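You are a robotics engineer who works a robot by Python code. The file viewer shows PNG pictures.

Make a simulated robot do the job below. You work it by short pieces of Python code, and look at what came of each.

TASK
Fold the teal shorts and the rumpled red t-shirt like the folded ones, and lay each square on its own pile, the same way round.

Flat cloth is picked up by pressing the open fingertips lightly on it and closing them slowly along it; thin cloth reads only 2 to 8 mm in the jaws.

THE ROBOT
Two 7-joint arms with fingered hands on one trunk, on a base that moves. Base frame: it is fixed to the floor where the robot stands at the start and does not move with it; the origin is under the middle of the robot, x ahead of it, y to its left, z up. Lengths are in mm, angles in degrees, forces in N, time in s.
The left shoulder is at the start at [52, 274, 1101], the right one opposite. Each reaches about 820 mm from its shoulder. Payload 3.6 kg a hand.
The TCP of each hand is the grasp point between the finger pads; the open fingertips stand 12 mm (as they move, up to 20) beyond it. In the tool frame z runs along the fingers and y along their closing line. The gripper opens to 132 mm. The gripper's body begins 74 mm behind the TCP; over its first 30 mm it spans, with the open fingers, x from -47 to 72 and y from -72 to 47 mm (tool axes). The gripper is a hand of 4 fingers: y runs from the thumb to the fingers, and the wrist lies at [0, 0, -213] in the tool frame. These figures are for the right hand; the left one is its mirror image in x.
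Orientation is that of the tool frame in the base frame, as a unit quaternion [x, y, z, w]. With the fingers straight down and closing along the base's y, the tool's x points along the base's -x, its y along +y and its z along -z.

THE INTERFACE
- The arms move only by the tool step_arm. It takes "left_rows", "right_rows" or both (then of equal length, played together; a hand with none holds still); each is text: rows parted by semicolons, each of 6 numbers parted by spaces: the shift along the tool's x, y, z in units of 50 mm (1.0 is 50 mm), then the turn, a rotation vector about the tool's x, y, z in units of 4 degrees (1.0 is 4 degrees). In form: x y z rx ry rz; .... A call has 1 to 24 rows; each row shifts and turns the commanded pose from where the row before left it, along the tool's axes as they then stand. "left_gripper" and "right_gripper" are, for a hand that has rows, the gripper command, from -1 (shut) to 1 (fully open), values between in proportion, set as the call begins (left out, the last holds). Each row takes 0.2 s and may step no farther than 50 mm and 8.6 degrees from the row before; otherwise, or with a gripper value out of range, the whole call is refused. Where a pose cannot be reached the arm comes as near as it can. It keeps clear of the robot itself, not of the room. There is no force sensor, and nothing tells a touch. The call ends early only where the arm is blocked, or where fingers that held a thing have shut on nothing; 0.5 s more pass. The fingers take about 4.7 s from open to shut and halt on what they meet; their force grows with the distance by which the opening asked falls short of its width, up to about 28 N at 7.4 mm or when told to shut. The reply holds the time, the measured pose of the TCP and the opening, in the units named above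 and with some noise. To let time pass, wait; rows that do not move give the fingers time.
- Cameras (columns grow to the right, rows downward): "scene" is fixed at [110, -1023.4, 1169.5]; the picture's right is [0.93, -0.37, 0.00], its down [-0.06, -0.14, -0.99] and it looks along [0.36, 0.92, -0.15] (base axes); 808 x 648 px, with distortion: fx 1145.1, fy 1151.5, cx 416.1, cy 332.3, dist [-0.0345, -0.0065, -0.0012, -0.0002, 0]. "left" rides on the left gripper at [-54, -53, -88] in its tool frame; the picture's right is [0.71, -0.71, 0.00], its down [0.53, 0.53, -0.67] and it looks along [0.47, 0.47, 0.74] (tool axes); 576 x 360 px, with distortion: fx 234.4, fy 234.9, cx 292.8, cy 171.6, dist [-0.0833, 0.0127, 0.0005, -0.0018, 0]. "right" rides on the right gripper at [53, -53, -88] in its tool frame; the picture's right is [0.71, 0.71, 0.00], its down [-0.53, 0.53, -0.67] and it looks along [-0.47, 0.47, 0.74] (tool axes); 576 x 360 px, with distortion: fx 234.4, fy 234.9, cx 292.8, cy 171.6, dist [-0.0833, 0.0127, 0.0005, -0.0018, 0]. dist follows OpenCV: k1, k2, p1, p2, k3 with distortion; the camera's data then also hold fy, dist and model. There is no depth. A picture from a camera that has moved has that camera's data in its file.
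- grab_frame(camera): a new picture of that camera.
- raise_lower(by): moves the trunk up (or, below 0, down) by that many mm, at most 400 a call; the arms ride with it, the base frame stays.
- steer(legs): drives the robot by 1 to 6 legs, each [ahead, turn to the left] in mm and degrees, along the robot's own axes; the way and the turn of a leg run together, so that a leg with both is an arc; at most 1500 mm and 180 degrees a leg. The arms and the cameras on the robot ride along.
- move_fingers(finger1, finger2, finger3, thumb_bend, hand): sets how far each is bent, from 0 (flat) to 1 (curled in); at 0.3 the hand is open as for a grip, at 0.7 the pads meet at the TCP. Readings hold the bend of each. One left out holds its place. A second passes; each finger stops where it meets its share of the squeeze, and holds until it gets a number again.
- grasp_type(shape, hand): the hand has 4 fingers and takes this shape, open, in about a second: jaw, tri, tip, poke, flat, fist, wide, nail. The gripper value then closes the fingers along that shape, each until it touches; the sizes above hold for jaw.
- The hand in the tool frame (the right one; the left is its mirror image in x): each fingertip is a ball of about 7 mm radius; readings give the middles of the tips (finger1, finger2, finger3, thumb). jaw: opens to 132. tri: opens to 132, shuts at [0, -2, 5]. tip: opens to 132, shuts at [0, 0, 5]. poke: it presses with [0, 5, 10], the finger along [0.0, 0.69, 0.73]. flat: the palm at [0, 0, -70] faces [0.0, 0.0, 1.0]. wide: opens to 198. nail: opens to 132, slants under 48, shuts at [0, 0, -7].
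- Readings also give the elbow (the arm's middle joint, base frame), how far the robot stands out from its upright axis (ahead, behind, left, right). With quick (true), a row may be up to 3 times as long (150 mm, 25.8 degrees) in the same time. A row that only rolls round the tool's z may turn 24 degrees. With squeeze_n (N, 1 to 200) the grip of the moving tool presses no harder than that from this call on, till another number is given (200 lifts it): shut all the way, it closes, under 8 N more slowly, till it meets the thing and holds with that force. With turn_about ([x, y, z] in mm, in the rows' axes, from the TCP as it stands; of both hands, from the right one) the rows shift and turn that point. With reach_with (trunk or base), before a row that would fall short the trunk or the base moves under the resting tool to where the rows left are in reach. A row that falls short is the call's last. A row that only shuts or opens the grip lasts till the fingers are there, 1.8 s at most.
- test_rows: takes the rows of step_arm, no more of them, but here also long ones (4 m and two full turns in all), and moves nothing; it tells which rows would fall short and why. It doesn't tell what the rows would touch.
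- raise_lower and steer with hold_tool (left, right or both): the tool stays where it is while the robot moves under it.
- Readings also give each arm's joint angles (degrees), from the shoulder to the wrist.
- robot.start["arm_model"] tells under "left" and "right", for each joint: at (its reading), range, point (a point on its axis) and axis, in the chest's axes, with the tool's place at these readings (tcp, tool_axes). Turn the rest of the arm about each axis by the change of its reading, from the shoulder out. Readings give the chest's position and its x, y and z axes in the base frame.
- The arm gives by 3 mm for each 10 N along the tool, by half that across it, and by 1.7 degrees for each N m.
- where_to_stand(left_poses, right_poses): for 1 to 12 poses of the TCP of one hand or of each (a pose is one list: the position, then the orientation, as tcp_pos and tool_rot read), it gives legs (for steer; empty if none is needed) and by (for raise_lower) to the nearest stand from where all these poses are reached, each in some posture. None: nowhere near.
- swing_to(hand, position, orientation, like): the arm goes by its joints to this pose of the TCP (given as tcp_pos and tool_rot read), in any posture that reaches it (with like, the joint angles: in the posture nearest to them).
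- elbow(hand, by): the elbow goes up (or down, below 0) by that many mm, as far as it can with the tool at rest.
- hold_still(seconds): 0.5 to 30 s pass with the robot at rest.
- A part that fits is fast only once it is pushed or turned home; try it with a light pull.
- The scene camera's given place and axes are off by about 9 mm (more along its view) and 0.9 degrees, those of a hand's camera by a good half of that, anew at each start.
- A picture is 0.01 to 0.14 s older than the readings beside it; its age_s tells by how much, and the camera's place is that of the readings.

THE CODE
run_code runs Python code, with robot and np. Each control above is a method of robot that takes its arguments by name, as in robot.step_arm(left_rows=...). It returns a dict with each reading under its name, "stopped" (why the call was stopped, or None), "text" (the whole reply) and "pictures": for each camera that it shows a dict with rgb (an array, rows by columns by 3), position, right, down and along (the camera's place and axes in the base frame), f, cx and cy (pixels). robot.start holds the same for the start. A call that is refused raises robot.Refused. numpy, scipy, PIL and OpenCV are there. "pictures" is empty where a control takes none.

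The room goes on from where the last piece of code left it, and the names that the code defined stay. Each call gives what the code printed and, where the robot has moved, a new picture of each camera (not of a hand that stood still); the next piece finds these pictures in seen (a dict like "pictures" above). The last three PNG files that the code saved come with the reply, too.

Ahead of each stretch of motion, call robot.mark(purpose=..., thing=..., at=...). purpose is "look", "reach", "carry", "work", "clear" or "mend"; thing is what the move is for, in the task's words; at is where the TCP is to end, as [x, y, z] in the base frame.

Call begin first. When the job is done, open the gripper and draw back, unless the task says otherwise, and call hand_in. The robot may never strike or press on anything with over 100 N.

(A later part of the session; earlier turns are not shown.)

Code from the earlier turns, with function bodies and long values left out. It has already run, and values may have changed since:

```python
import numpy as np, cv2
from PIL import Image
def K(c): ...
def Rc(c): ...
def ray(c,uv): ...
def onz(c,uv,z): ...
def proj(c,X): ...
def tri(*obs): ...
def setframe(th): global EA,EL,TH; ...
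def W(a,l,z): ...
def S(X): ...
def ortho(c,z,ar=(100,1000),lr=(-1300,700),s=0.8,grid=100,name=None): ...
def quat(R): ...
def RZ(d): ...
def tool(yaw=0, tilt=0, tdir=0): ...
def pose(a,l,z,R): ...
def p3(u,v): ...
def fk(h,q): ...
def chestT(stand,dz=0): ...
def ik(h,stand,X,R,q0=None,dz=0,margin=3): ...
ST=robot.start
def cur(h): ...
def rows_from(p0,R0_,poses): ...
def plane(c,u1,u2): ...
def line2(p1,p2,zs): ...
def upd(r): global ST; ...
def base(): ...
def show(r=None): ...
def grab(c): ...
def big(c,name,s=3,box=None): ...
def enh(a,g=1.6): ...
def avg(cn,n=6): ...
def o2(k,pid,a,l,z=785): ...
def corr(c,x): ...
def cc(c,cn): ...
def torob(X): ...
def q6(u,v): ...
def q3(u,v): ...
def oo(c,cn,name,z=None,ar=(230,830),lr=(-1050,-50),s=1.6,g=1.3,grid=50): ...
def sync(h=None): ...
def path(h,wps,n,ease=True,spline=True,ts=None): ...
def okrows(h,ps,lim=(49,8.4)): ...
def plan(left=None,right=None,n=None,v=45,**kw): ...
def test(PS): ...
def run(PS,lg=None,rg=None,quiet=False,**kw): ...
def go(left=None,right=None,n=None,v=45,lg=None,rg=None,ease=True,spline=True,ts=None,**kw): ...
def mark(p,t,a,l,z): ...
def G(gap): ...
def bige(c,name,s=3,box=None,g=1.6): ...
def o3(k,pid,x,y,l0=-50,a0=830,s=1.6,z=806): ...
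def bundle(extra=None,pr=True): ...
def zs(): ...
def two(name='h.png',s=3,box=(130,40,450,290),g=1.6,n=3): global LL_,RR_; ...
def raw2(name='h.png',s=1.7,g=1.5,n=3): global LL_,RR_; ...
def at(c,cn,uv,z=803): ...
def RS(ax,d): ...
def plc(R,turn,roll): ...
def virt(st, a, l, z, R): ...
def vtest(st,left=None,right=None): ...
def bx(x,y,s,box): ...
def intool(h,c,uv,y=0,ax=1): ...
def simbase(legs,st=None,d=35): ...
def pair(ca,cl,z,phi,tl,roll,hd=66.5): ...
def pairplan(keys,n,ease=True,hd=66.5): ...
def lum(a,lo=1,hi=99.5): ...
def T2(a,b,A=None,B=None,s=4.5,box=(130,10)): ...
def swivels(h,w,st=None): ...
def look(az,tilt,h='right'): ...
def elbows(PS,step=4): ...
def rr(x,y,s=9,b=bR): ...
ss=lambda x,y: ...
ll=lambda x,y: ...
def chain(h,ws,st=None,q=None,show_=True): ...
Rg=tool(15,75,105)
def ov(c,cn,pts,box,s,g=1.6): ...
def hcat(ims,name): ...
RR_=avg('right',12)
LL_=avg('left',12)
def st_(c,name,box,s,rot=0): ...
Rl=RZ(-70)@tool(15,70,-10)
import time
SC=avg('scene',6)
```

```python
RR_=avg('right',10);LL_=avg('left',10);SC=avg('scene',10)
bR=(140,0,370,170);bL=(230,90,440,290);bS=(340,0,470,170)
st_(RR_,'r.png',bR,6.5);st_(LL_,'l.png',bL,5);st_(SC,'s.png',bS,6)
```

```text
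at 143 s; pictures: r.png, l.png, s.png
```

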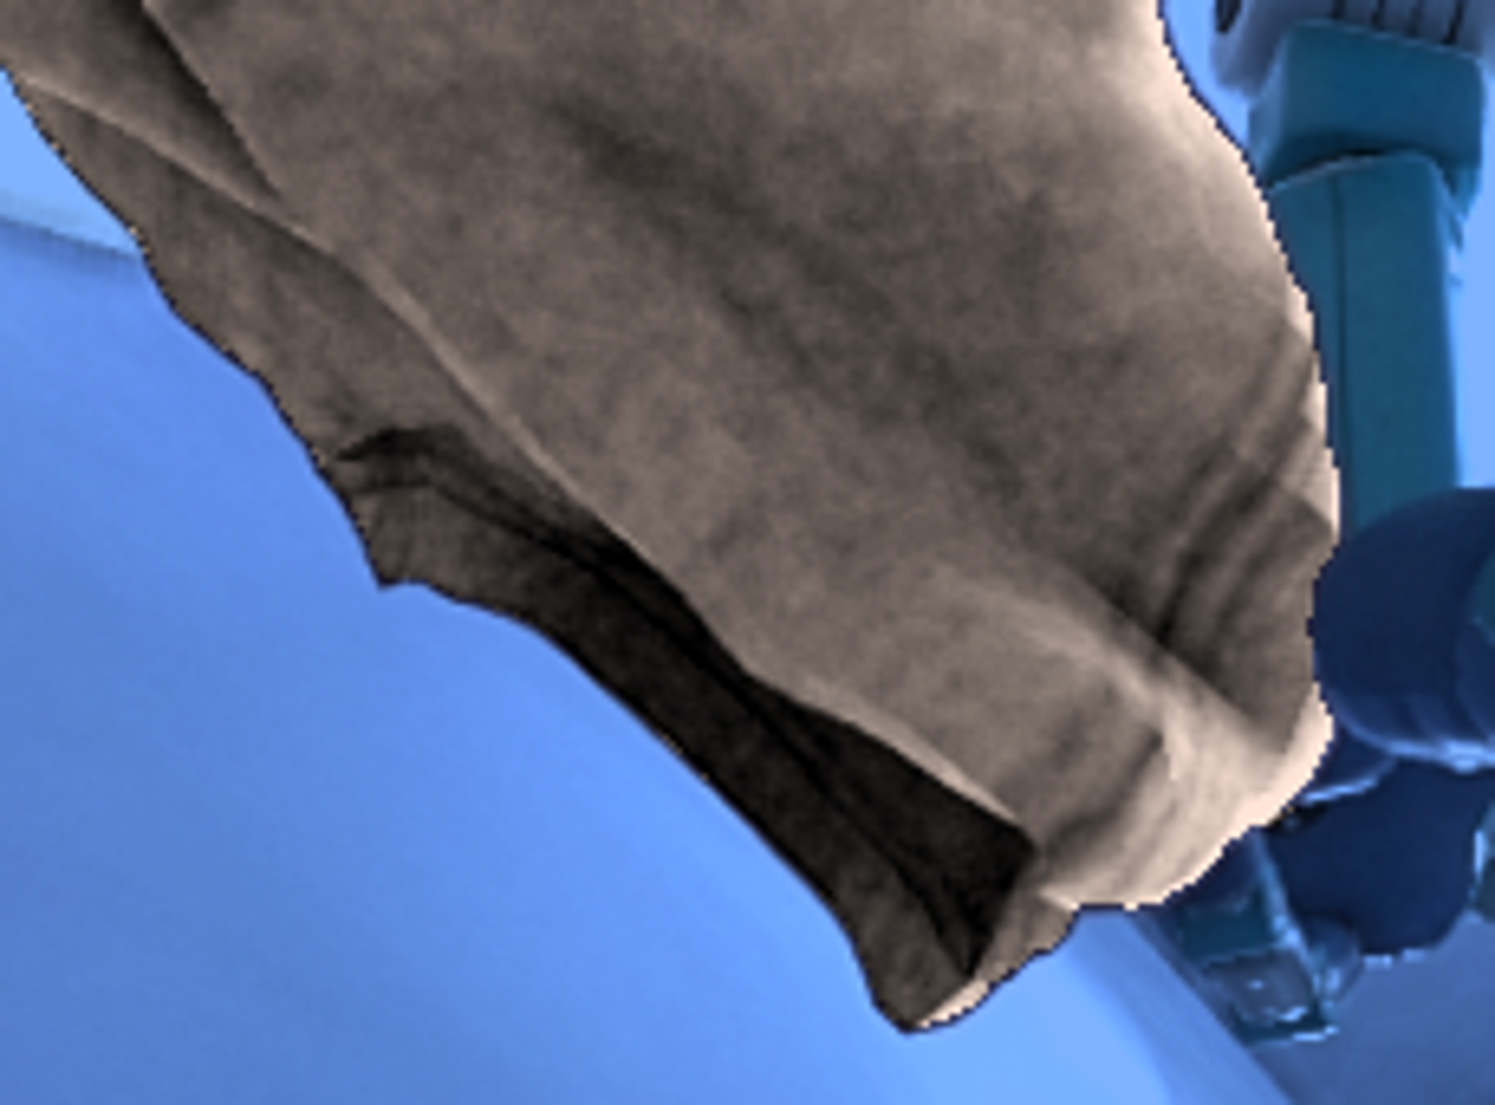

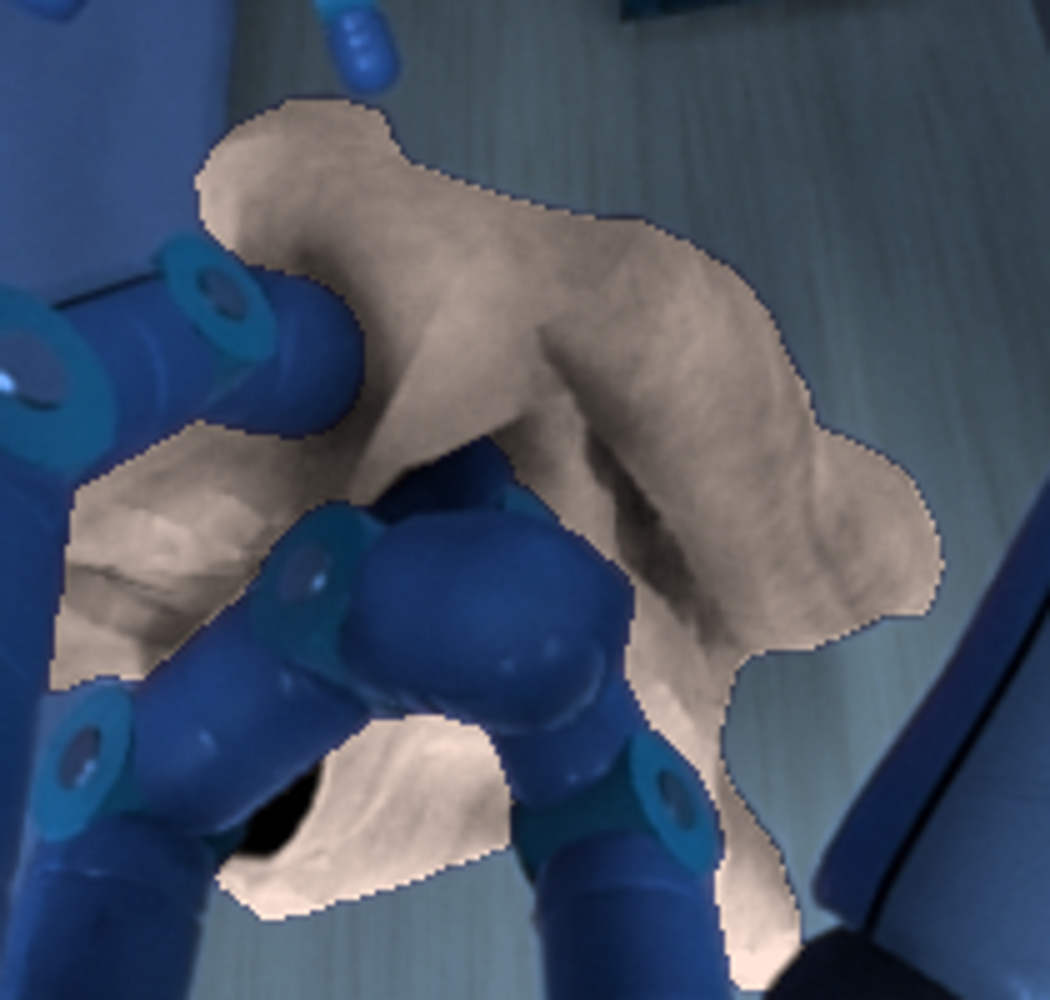

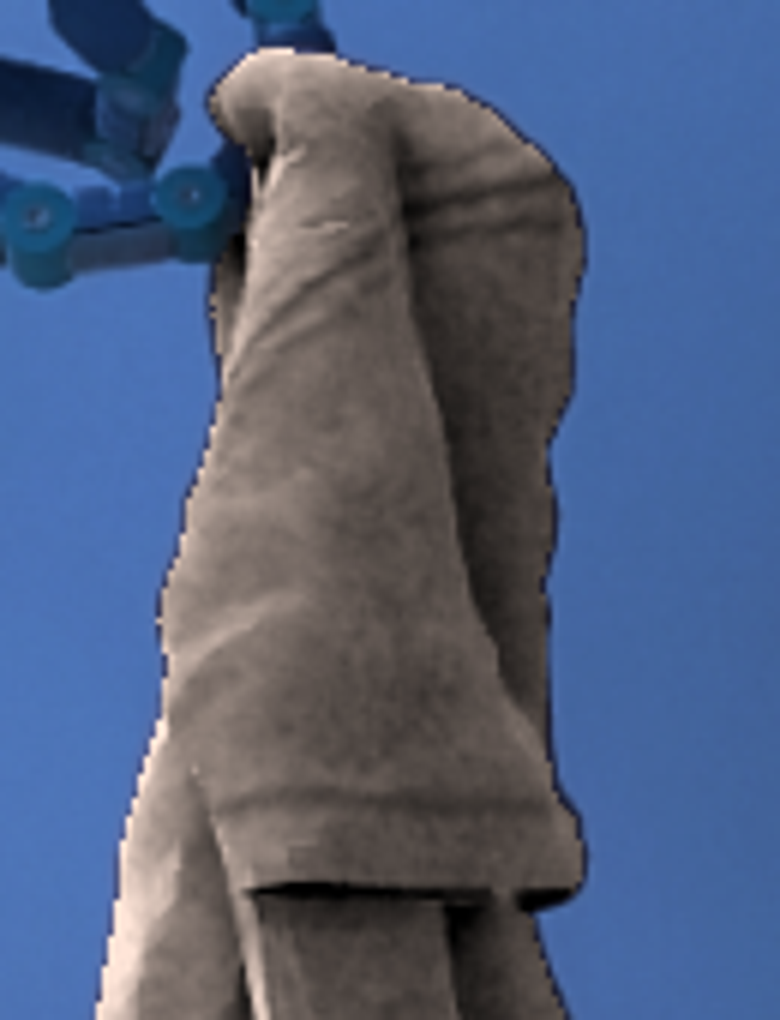

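```python
cS,cR,cL=cc(SC,'s'),cc(RR_,'r'),cc(LL_,'l')
rr=lambda x,y:bx(x,y,6.5,bR);ss=lambda x,y:bx(x,y,6,bS);ll=lambda x,y:bx(x,y,5,bL)
for nm,obs in dict(a=[(cS,ss(565,190)),(cR,rr(1140,760))],b=[(cL,ll(310,100)),(cR,rr(1140,760))],c=[(cL,ll(200,180)),(cR,rr(1040,870))],d=[(cL,ll(310,100)),(cS,ss(565,190))]).items():
    X,e=tri(*obs);print(nm,S(X),e)
g=np.array([540,-292,1310.])
p,R=cur('right');G_=W(*g)
pts=[(G_+Rg@np.array(t),'yellow') for t in ST['right_fingertips']]+[(G_+Rg@[0,0,5],'lime')]
hcat([ov(SC,'s',pts,(350,0,530,150),4),ov(RR_,'r',pts,(200,30,400,220),3.1,2.2),ov(LL_,'l',pts,(220,20,430,240),2.7)],'o.png')
```

```text
a [ 529.6 -303.3 1308.1] [2.4, 2.4]
b [ 533.9 -294.3 1314.1] [4.8, 4.8]
c [ 548.8 -281.8 1317.4] [2.9, 2.9]
d [ 540.7 -300.  1308.1] [1.7, 1.7]
at 143 s; pictures: o.png
```

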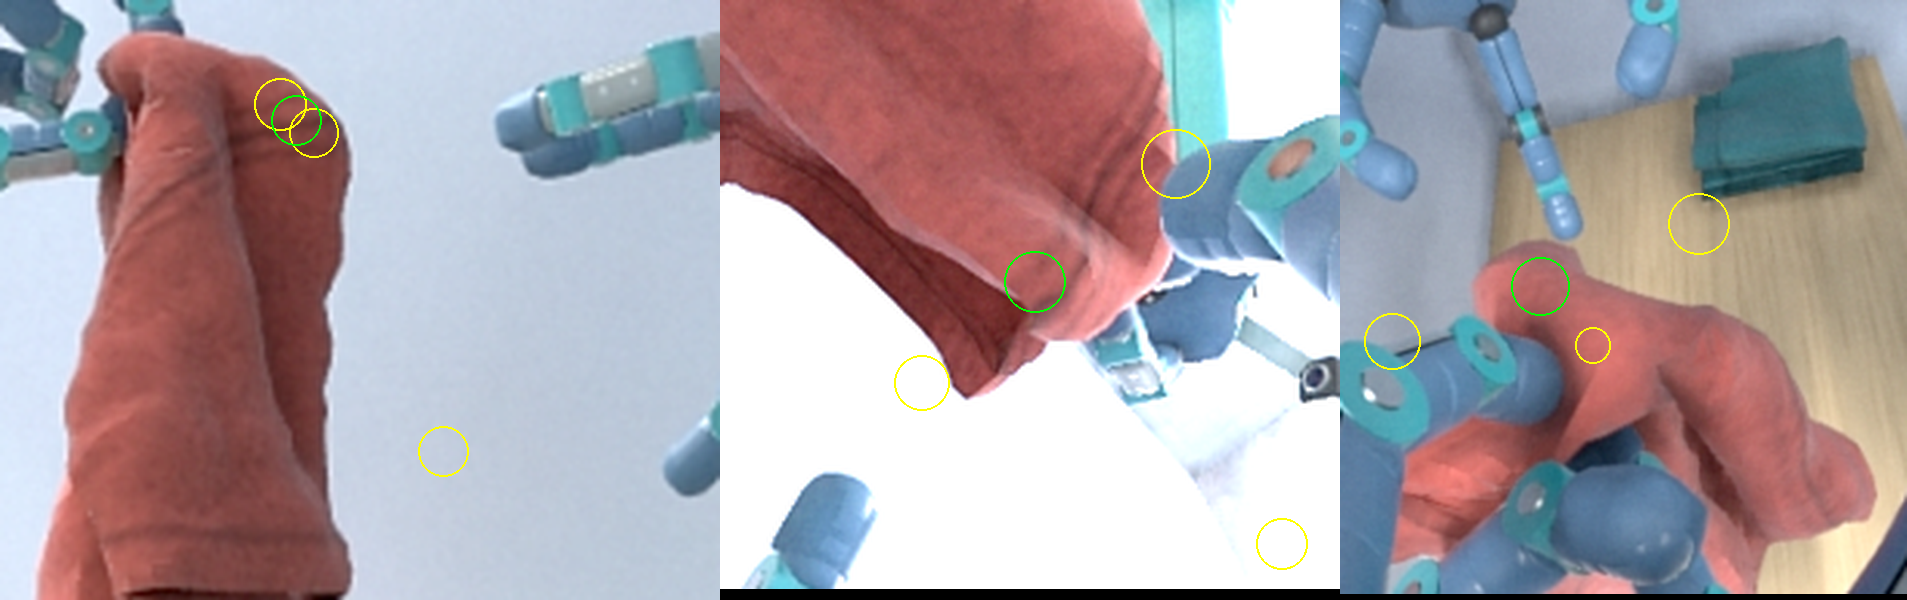

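```python
g=np.array([537,-289,1309.])
mark('reach','red t-shirt',*g)
upd(robot.move_fingers(finger1=0.56,finger3=0.56,hand='right'))
go(right=[(*g,Rg)],n=5)
SC=avg('scene',3);RR_=avg('right',3);LL_=avg('left',3)
hcat([ov(SC,'s',[],(350,0,530,150),4),ov(RR_,'r',[],(180,10,400,220),2.8,2.2),ov(LL_,'l',[],(220,20,430,240),2.7)],'o.png')
```

```text
t 145.7 stopped None base [  72.5 -365.7    0.8] chest [329.5, -186.7, 1074.0]
left [ 528.4 -249.  1328.1] z [0.16, -0.93, -0.34] y [0.87, 0.3, -0.4] gap 88.1 bend [0.72, 1.0, 0.71, 0.17] q [110.6, 70.9, -59.9, 85.6, -30.3, 60.0, -95.7] elb [ 316.3  108.9 1239. ]
right [ 536.8 -288.2 1308.6] z [-0.25, 0.93, -0.26] y [-0.07, 0.25, 0.97] gap 89.0 bend [0.56, 0.0, 0.56, 0.02] q [106.8, 30.6, -43.4, 57.2, 140.5, -70.5, -43.0] elb [ 425.2 -658.2 1199.9]
right cmd [ 537. -289. 1309.] tips [[29.8, -0.2, 4.9], [-0.2, 100.2, -12.8], [-30.3, -0.3, 4.8], [0.3, -98.1, -11.6]]
at 147 s; pictures: scene, right, o.png
```

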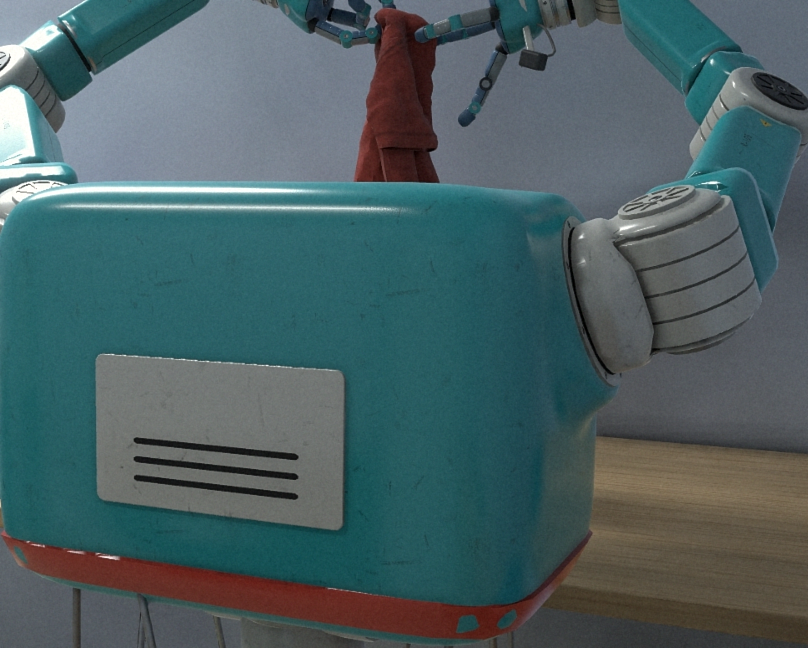

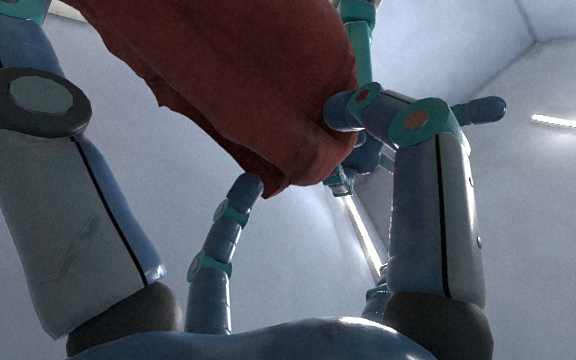

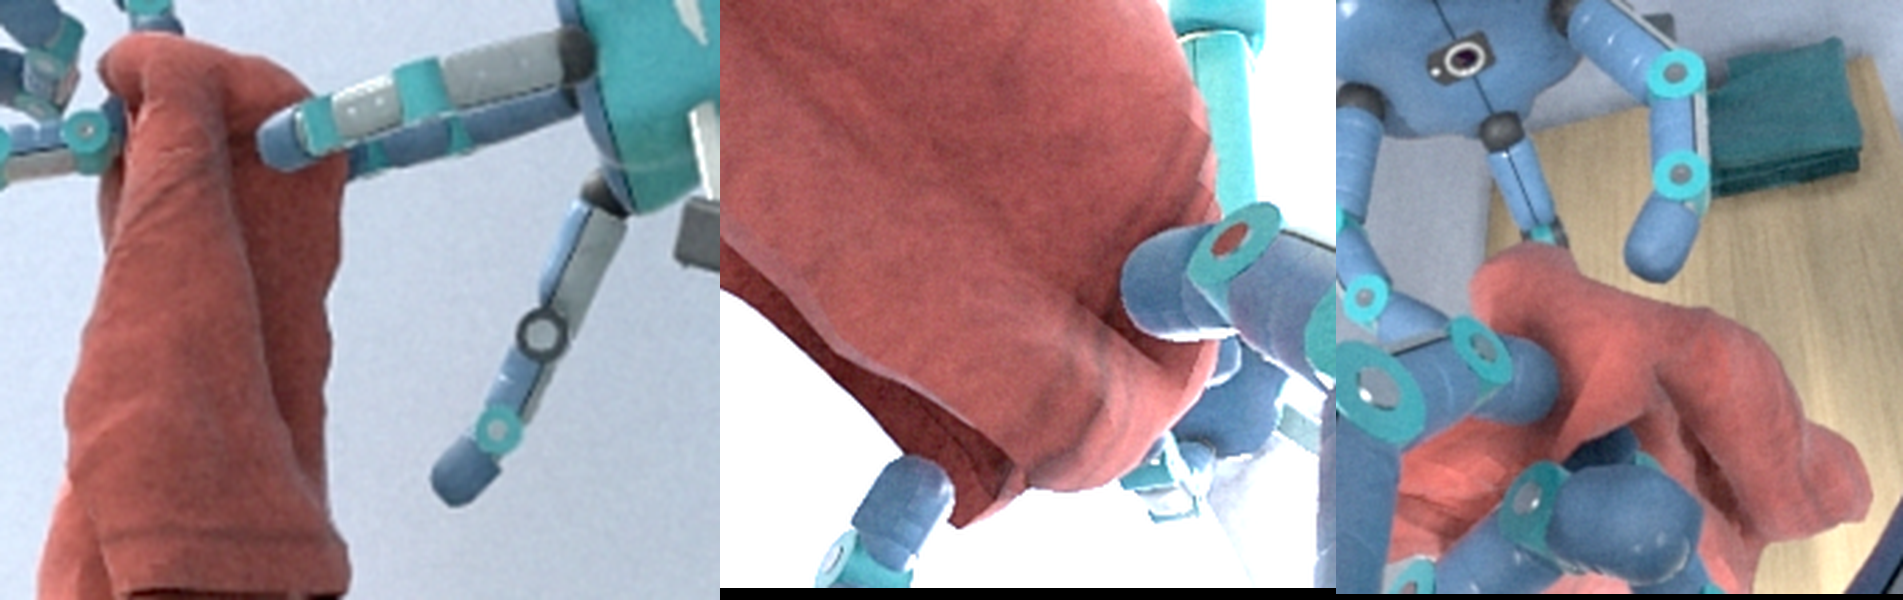

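```python
r=upd(robot.move_fingers(finger1=0.79,finger3=0.79,hand='right'));print(r['right_bend'],r['right_fingertips'])
time.sleep(0.6)
SC=avg('scene',3);RR_=avg('right',3);LL_=avg('left',3)
hcat([ov(SC,'s',[],(350,0,530,150),4),ov(RR_,'r',[],(180,10,400,220),2.8,2.2),ov(LL_,'l',[],(220,20,430,240),2.7)],'o.png')
r=robot.grab_frame(camera='scene');print([ (k,r[k]) for k in r if 'bend' in k or 'fingertips' in k])
```

```text
[0.72, 0.0, 0.72, 0.02] [[6.2, 0.0, 1.4], [-0.2, 100.2, -12.8], [-7.1, -0.6, 1.0], [0.3, -98.1, -11.6]]
[]
at 148 s; pictures: scene, right, o.png
```

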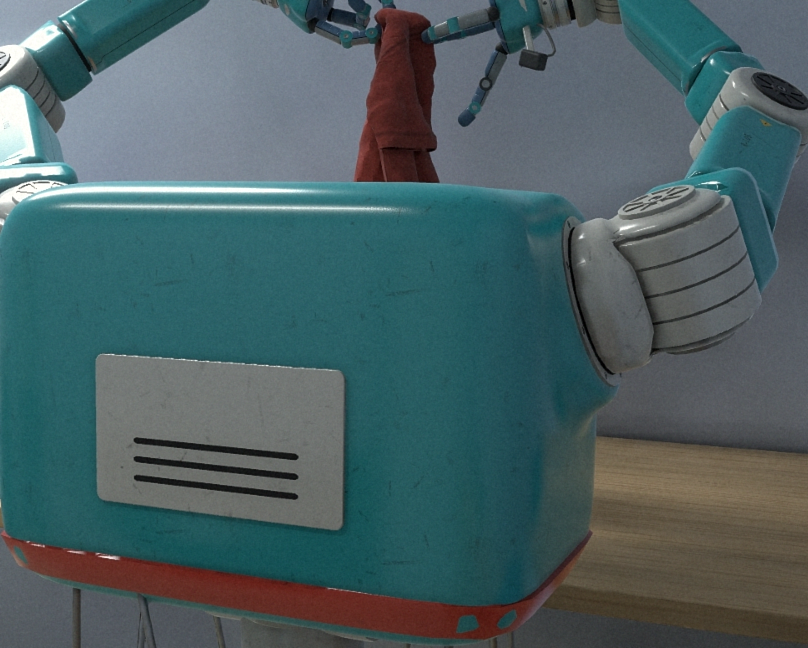

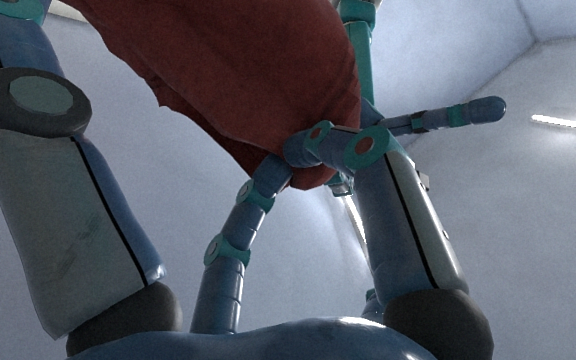

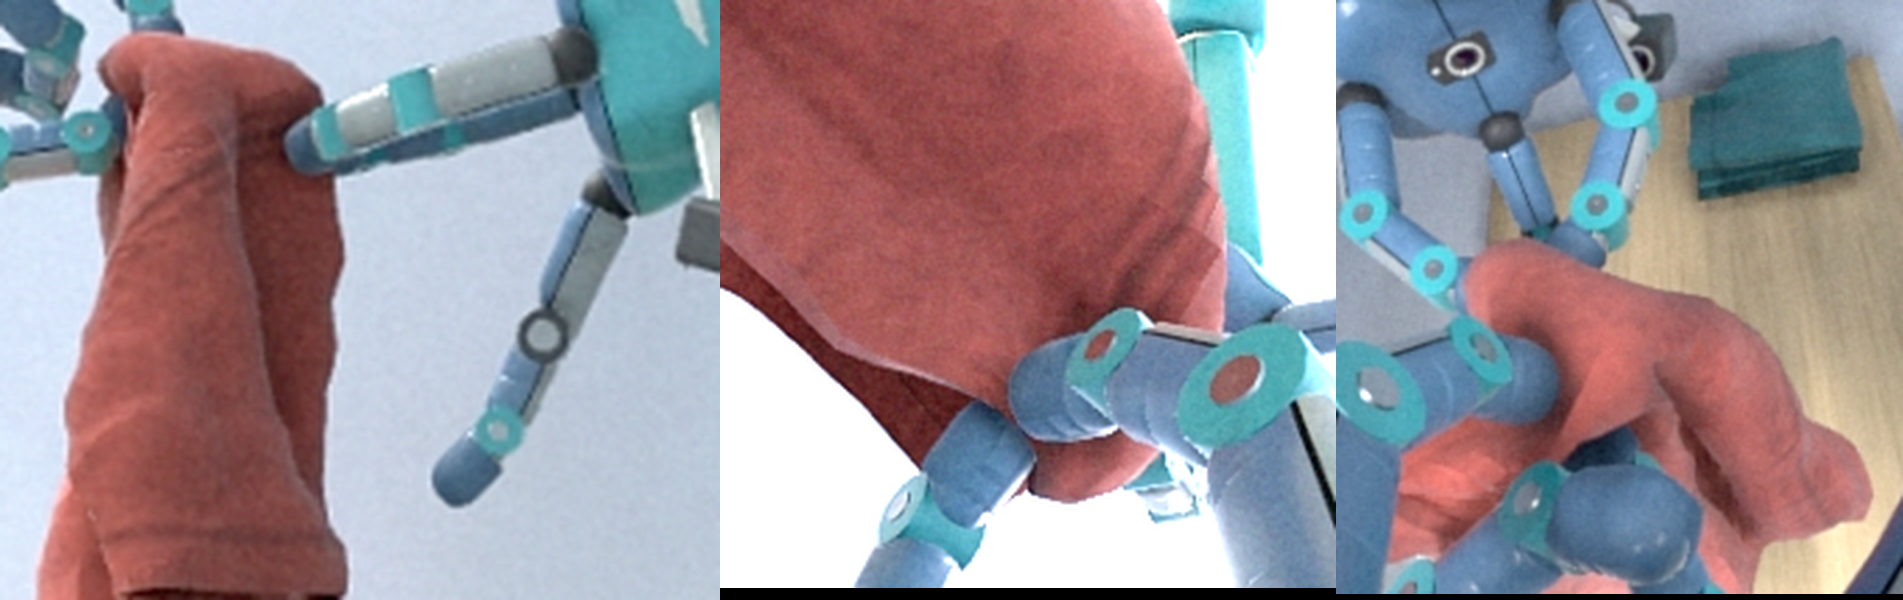

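```python
g=np.array([535,-273,1306.])
mark('mend','red t-shirt',*g)
upd(robot.move_fingers(finger1=0.56,finger3=0.56,hand='right'))
go(right=[(*g,Rg)],n=3)
SC=avg('scene',3);RR_=avg('right',3);LL_=avg('left',3)
hcat([ov(SC,'s',[],(350,0,530,150),4),ov(RR_,'r',[],(180,10,400,220),2.8,2.2),ov(LL_,'l',[],(220,20,430,240),2.7)],'o.png')
```

```text
t 149.7 stopped None base [  72.5 -365.7    0.8] chest [329.6, -186.7, 1074.0]
left [ 528.4 -249.1 1328.1] z [0.16, -0.93, -0.34] y [0.87, 0.3, -0.4] gap 88.1 bend [0.72, 1.0, 0.71, 0.17] q [110.6, 70.9, -59.9, 85.6, -30.3, 60.0, -95.7] elb [ 316.3  108.9 1239. ]
right [ 535.7 -273.2 1306. ] z [-0.25, 0.93, -0.26] y [-0.07, 0.25, 0.97] gap 88.9 bend [0.56, 0.0, 0.56, 0.02] q [107.3, 28.7, -43.6, 56.3, 139.6, -69.5, -42.9] elb [ 426.  -646.8 1200. ]
right cmd [ 535. -273. 1306.] tips [[29.5, -0.4, 6.0], [-0.2, 100.2, -12.8], [-29.1, 0.3, 4.8], [0.3, -98.1, -11.6]]
at 150 s; pictures: scene, right, o.png
```

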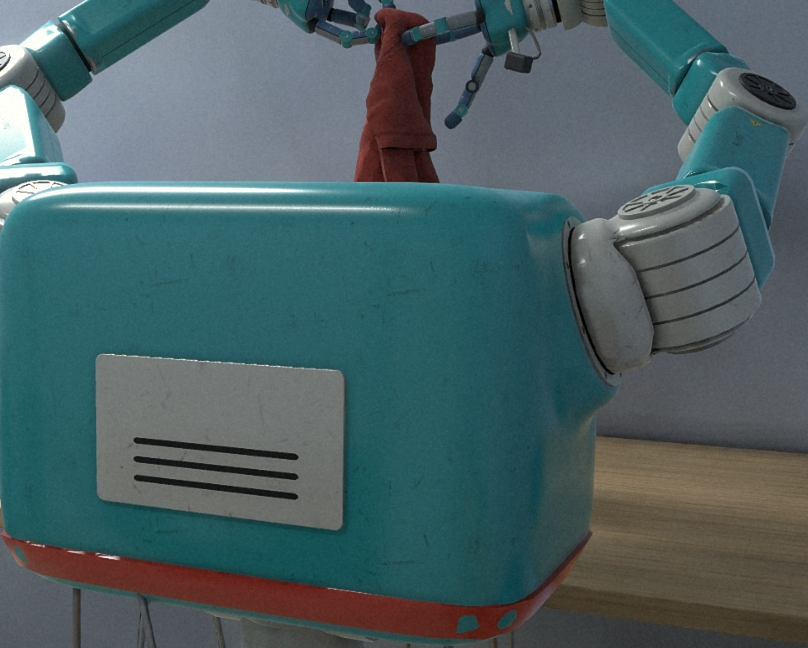

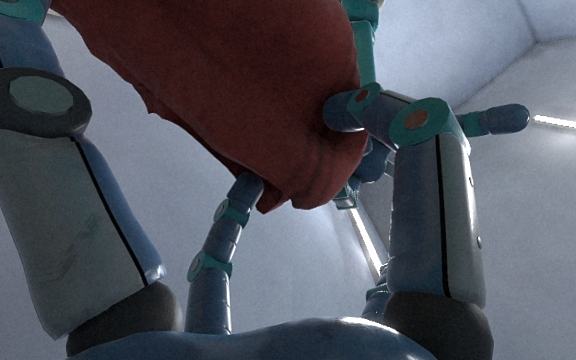

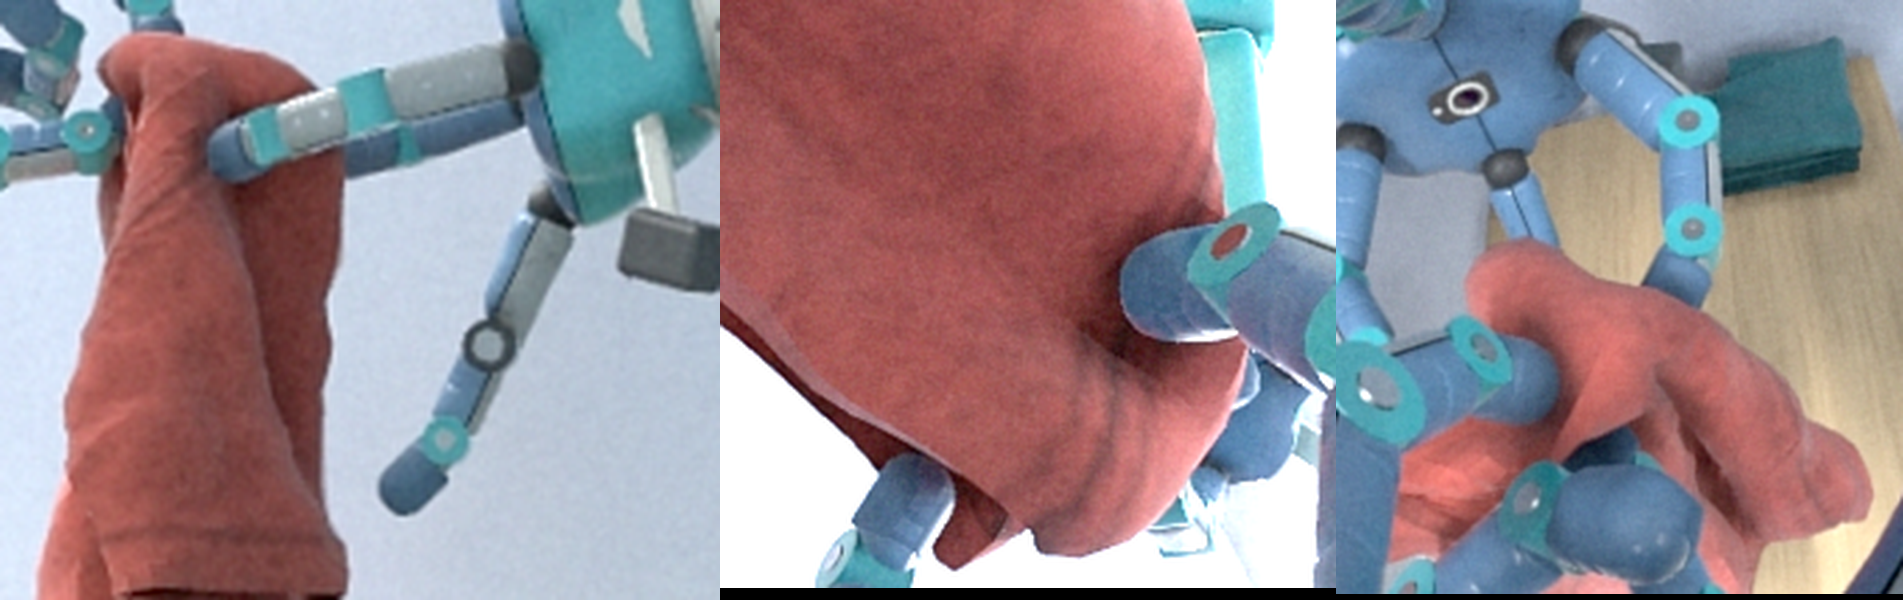

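```python
r=upd(robot.move_fingers(finger1=0.65,finger3=0.65,hand='right'));print(r['right_bend'],r['right_fingertips'])
r=upd(robot.move_fingers(finger1=0.79,finger3=0.79,hand='right'));print(r['right_bend'],r['right_fingertips'])
SC=avg('scene',3);RR_=avg('right',3);LL_=avg('left',3)
hcat([ov(SC,'s',[],(350,0,530,150),4),ov(RR_,'r',[],(180,10,400,220),2.8,2.2),ov(LL_,'l',[],(220,20,430,240),2.7)],'o.png')
```

```text
[0.64, 0.0, 0.65, 0.02] [[15.9, -0.3, 6.5], [-0.2, 100.2, -12.8], [-15.5, 0.2, 5.3], [0.3, -98.1, -11.6]]
[0.71, 0.0, 0.72, 0.02] [[6.9, -0.1, 2.6], [-0.2, 100.2, -12.8], [-6.4, 0.1, 2.1], [0.3, -98.1, -11.6]]
at 152 s; pictures: scene, right, o.png
```

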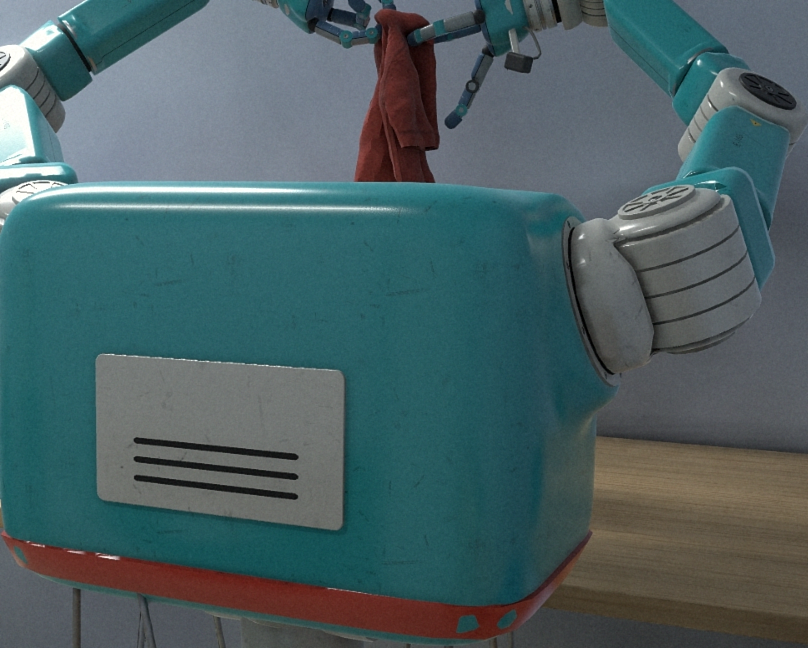

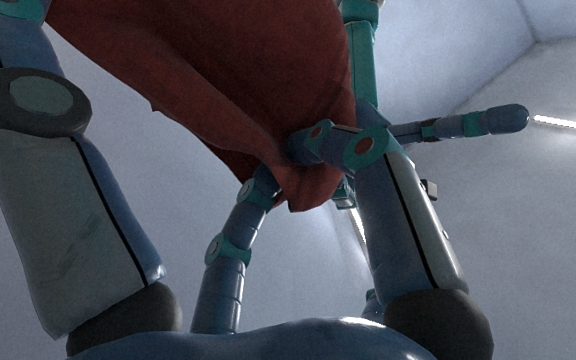

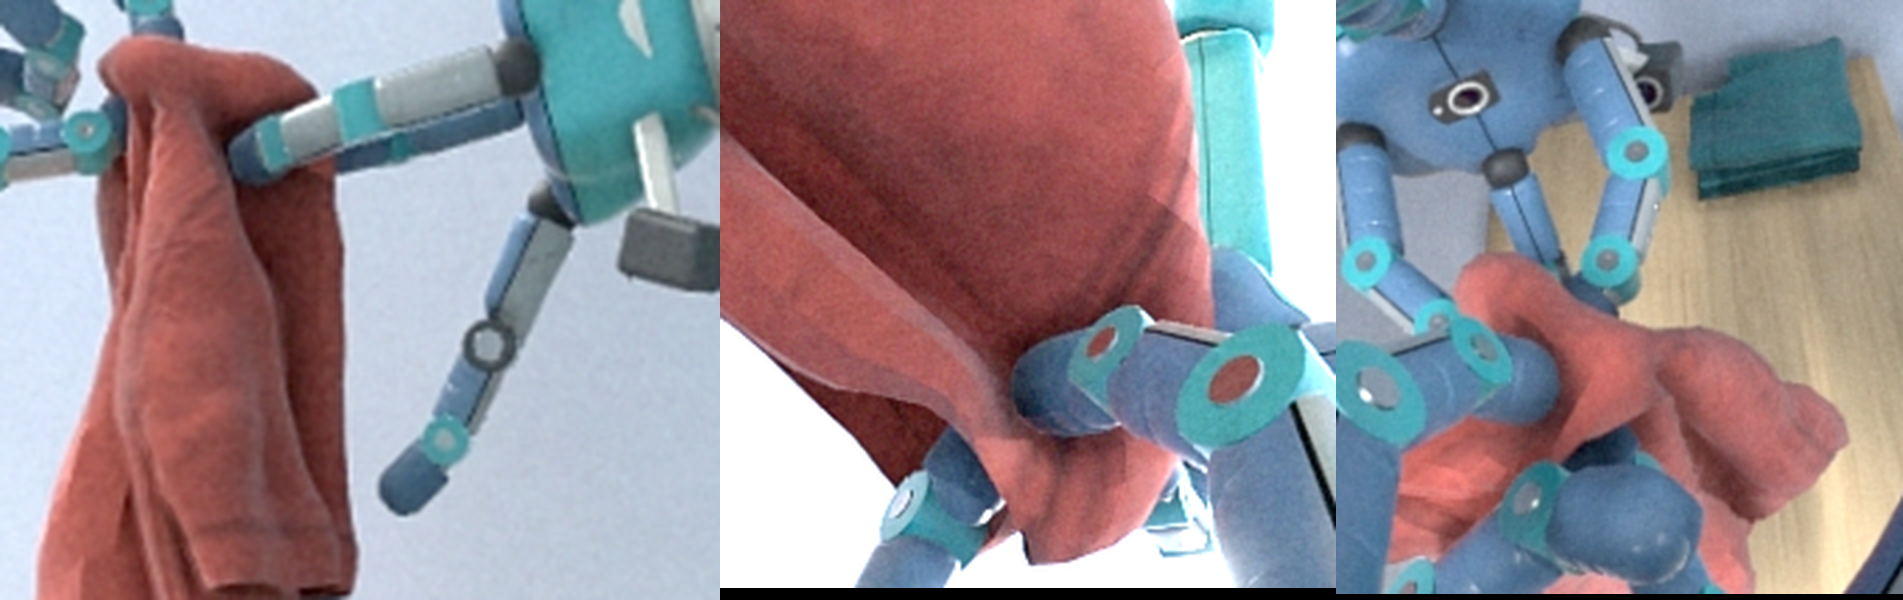

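```python
PS=plan(left=[(519,-195,1345,Rl),(510,-165,1300,tool(-80,75,-85)),(505,-170,1225,tool(-90,78,-88))],right=[(533,-290,1320,Rg),(527,-335,1385,tool(8,76,98)),(520,-375,1460,tool(0,78,90))],n=14)
test(PS);elbows(PS,7)
```

```text
14 every row is in reach
left fingertips at the last pose, as now bent (base frame): [[469.0, 254.0, 1230.0], [427.0, 268.0, 1232.0], [468.0, 256.0, 1216.0], [389.0, 188.0, 1225.0]]
right fingertips at the last pose, as now bent (base frame): [[622.0, 122.0, 1459.0], [622.0, 131.0, 1560.0], [631.0, 132.0, 1459.0], [652.0, 104.0, 1366.0]]
left 0 [ 101.   78.  -51.   85.  -24.   68. -114.] [ 293.  148. 1211.]
left 0 [  77.   82.  -42.   99.  -18.   60. -145.] [ 277.  180. 1147.]
left 0 [  77.   82.  -42.   99.  -18.   60. -145.] [ 277.  180. 1147.]
right 0 [112.  38. -42.  59. 140. -70. -34.] [ 410. -687. 1234.]
right 0 [121.  44. -43.  53. 138. -72. -26.] [ 380. -701. 1280.]
right 0 [121.  44. -43.  53. 138. -72. -26.] [ 380. -701. 1280.]
at 152 s; pictures: scene
```

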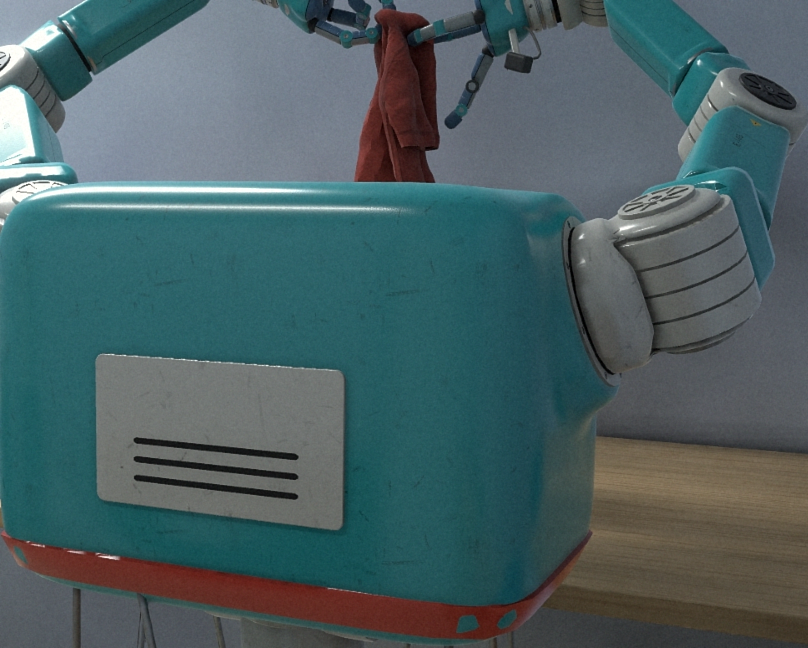

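```python
for yaw in (-90,0,90):
    print('left yaw',yaw)
    chain('left',[(505,-170,1225,tool(yaw,78,-88)),(520,-310,1200,tool(yaw,78,-90)),(560,-226,1260,tool(yaw,55,-75)),(640,-226,1200,tool(yaw,45,-60)),(470,-226,960,tool(yaw,25,-90)),(320,-226,830,tool(yaw,15,-150))])
print('right')
chain('right',[(520,-375,1460,tool(0,78,90)),(560,-506,1260,tool(0,55,75)),(640,-506,1200,tool(0,45,60)),(470,-506,960,tool(0,25,90)),(320,-506,830,tool(0,15,150))])
```

```text
left yaw -90
   l [ 505 -170 1225] err 0 [  78.   82.  -42.   99.  -17.   60. -145.] elb [ 277.  180. 1147.] wr [ 498.   38. 1269.]
   l [ 520 -310 1200] err 0 [  88.   65.  -54.  102.  -29.   43. -136.] elb [ 355.  116. 1149.] wr [ 520. -102. 1244.]
   l [ 560 -226 1260] err 0 [ 109.   69.  -62.   84.  -43.   69. -131.] elb [ 329.  106. 1232.] wr [ 515.  -57. 1382.]
   l [ 640 -226 1200] err 0 [ 111.   60.  -70.   76.  -58.   68. -136.] elb [ 358.   69. 1233.] wr [ 565.  -96. 1351.]
   l [ 470 -226  960] err 0 [  99.   69.  -82.  120.  -65.   60. -115.] elb [ 340.  121. 1183.] wr [ 470. -136. 1153.]
   l [ 320 -226  830] err 0 [ 95.  55. -96. 138. -84.  60. -85.] elb [ 391.   69. 1143.] wr [ 368. -198. 1036.]
left yaw 0
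   l [ 505 -170 1225] err 0 [ 95.  87. -67. 100.  -4.  58. -67.] elb [ 257.  178. 1190.] wr [ 498.   38. 1269.]
   l [ 520 -310 1200] err 0 [100.  69. -72. 102. -10.  39. -61.] elb [ 338.  118. 1195.] wr [ 520. -102. 1244.]
   l [ 560 -226 1260] err 0 [122.  71. -83.  85. -30.  63. -49.] elb [ 303.  103. 1268.] wr [ 515.  -57. 1382.]
   l [ 640 -226 1200] err 0 [122.  62. -90.  77. -44.  61. -52.] elb [ 336.   63. 1270.] wr [ 565.  -96. 1351.]
   l [ 470 -226  960] err 0 [ 116.   68. -105.  119.  -55.   48.  -33.] elb [ 328.  101. 1240.] wr [ 470. -136. 1153.]
   l [ 320 -226  830] err 0 [ 115.   49. -118.  137.  -76.   40.    1.] elb [ 389.   18. 1227.] wr [ 368. -198. 1036.]
left yaw 90
   l [ 505 -170 1225] err 0 [111.  89. -88. 100.   4.  58.  15.] elb [ 246.  172. 1219.] wr [ 498.   38. 1269.]
   l [ 520 -310 1200] err 0 [112.  70. -88. 102.   5.  39.  16.] elb [ 324.  111. 1230.] wr [ 520. -102. 1244.]
   l [ 560 -226 1260] err 0 [ 134.   71. -102.   85.  -18.   60.   32.] elb [ 282.   93. 1299.] wr [ 515.  -57. 1382.]
   l [ 640 -226 1200] err 0 [ 132.   61. -108.   76.  -29.   56.   29.] elb [ 319.   49. 1302.] wr [ 565.  -96. 1351.]
   l [ 470 -226  960] err 0 [ 131.   63. -124.  119.  -40.   39.   45.] elb [ 316.   68. 1290.] wr [ 470. -136. 1153.]
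   l [ 320 -226  830] err 0 [ 133.   35. -138.  136.  -50.   18.   69.] elb [ 368.  -72. 1296.] wr [ 368. -198. 1036.]
right
   r [ 520 -375 1460] err 0 [121.  44. -43.  53. 138. -72. -26.] elb [ 380. -701. 1280.] wr [ 520. -583. 1504.]
   r [ 560 -506 1260] err 0 [101.  67. -48.  86. 129. -74. -35.] elb [ 351. -836. 1206.] wr [ 515. -675. 1382.]
   r [ 640 -506 1200] err 0 [103.  60. -57.  78. 114. -74. -41.] elb [ 377. -802. 1206.] wr [ 565. -636. 1351.]
   r [ 470 -506  960] err 0 [ 86.  70. -67. 121. 110. -67. -20.] elb [ 352. -860. 1143.] wr [ 470. -596. 1153.]
   r [ 320 -506  830] err 0 [ 81.  56. -83. 139.  93. -70.   8.] elb [ 393. -817. 1090.] wr [ 368. -534. 1036.]
at 152 s; pictures: none, as the robot has not moved
```

```python
mark('clear','red t-shirt',505,-170,1225)
r=upd(robot.move_fingers(finger1=0.55,finger3=0.55,hand='left'));print(r['left_bend'])
run(PS)
mark('reach','red t-shirt',515,-300,1200)
r=upd(robot.move_fingers(finger1=0.0,finger3=0.0,finger2=0.5,thumb_bend=0.5,hand='left'));print(r['left_bend'])
time.sleep(2)
SC=avg('scene',6);raw2()
bige(SC,'s.png',4,(300,0,560,200),1.5)
```

```text
[0.58, 1.0, 0.56, 0.17]
t 156.8 stopped None base [  72.5 -365.7    0.8] chest [329.5, -186.6, 1074.4]
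left [ 505.5 -170.  1225.2] z [0.03, -0.98, -0.2] y [1.0, 0.03, 0.03] gap 93.1 bend [0.55, 1.0, 0.55, 0.17] q [79.4, 83.4, -45.7, 98.9, -14.6, 59.7, -147.6] elb [ 270.8  178.5 1154.8]
right [ 520.5 -375.9 1459.5] z [-0.0, 0.98, -0.21] y [0.0, 0.21, 0.98] gap 84.1 bend [0.72, 0.0, 0.72, 0.02] q [120.5, 42.5, -41.7, 52.2, 137.2, -72.2, -25.7] elb [ 379.3 -701.  1280. ]
left cmd [ 505. -170. 1225.] tips [[-31.6, 0.2, 5.6], [0.4, -16.9, -39.2], [31.4, 0.5, 4.7], [0.4, -101.8, -15.4]]
right cmd [ 520. -375. 1460.] tips [[6.3, -0.1, 2.1], [-0.2, 100.2, -12.8], [-6.4, 0.1, 2.1], [0.3, -98.1, -11.6]]
[0.2, 0.72, 0.2, 0.4]
at 158 s; pictures: scene, right, left, h.png, s.png
```

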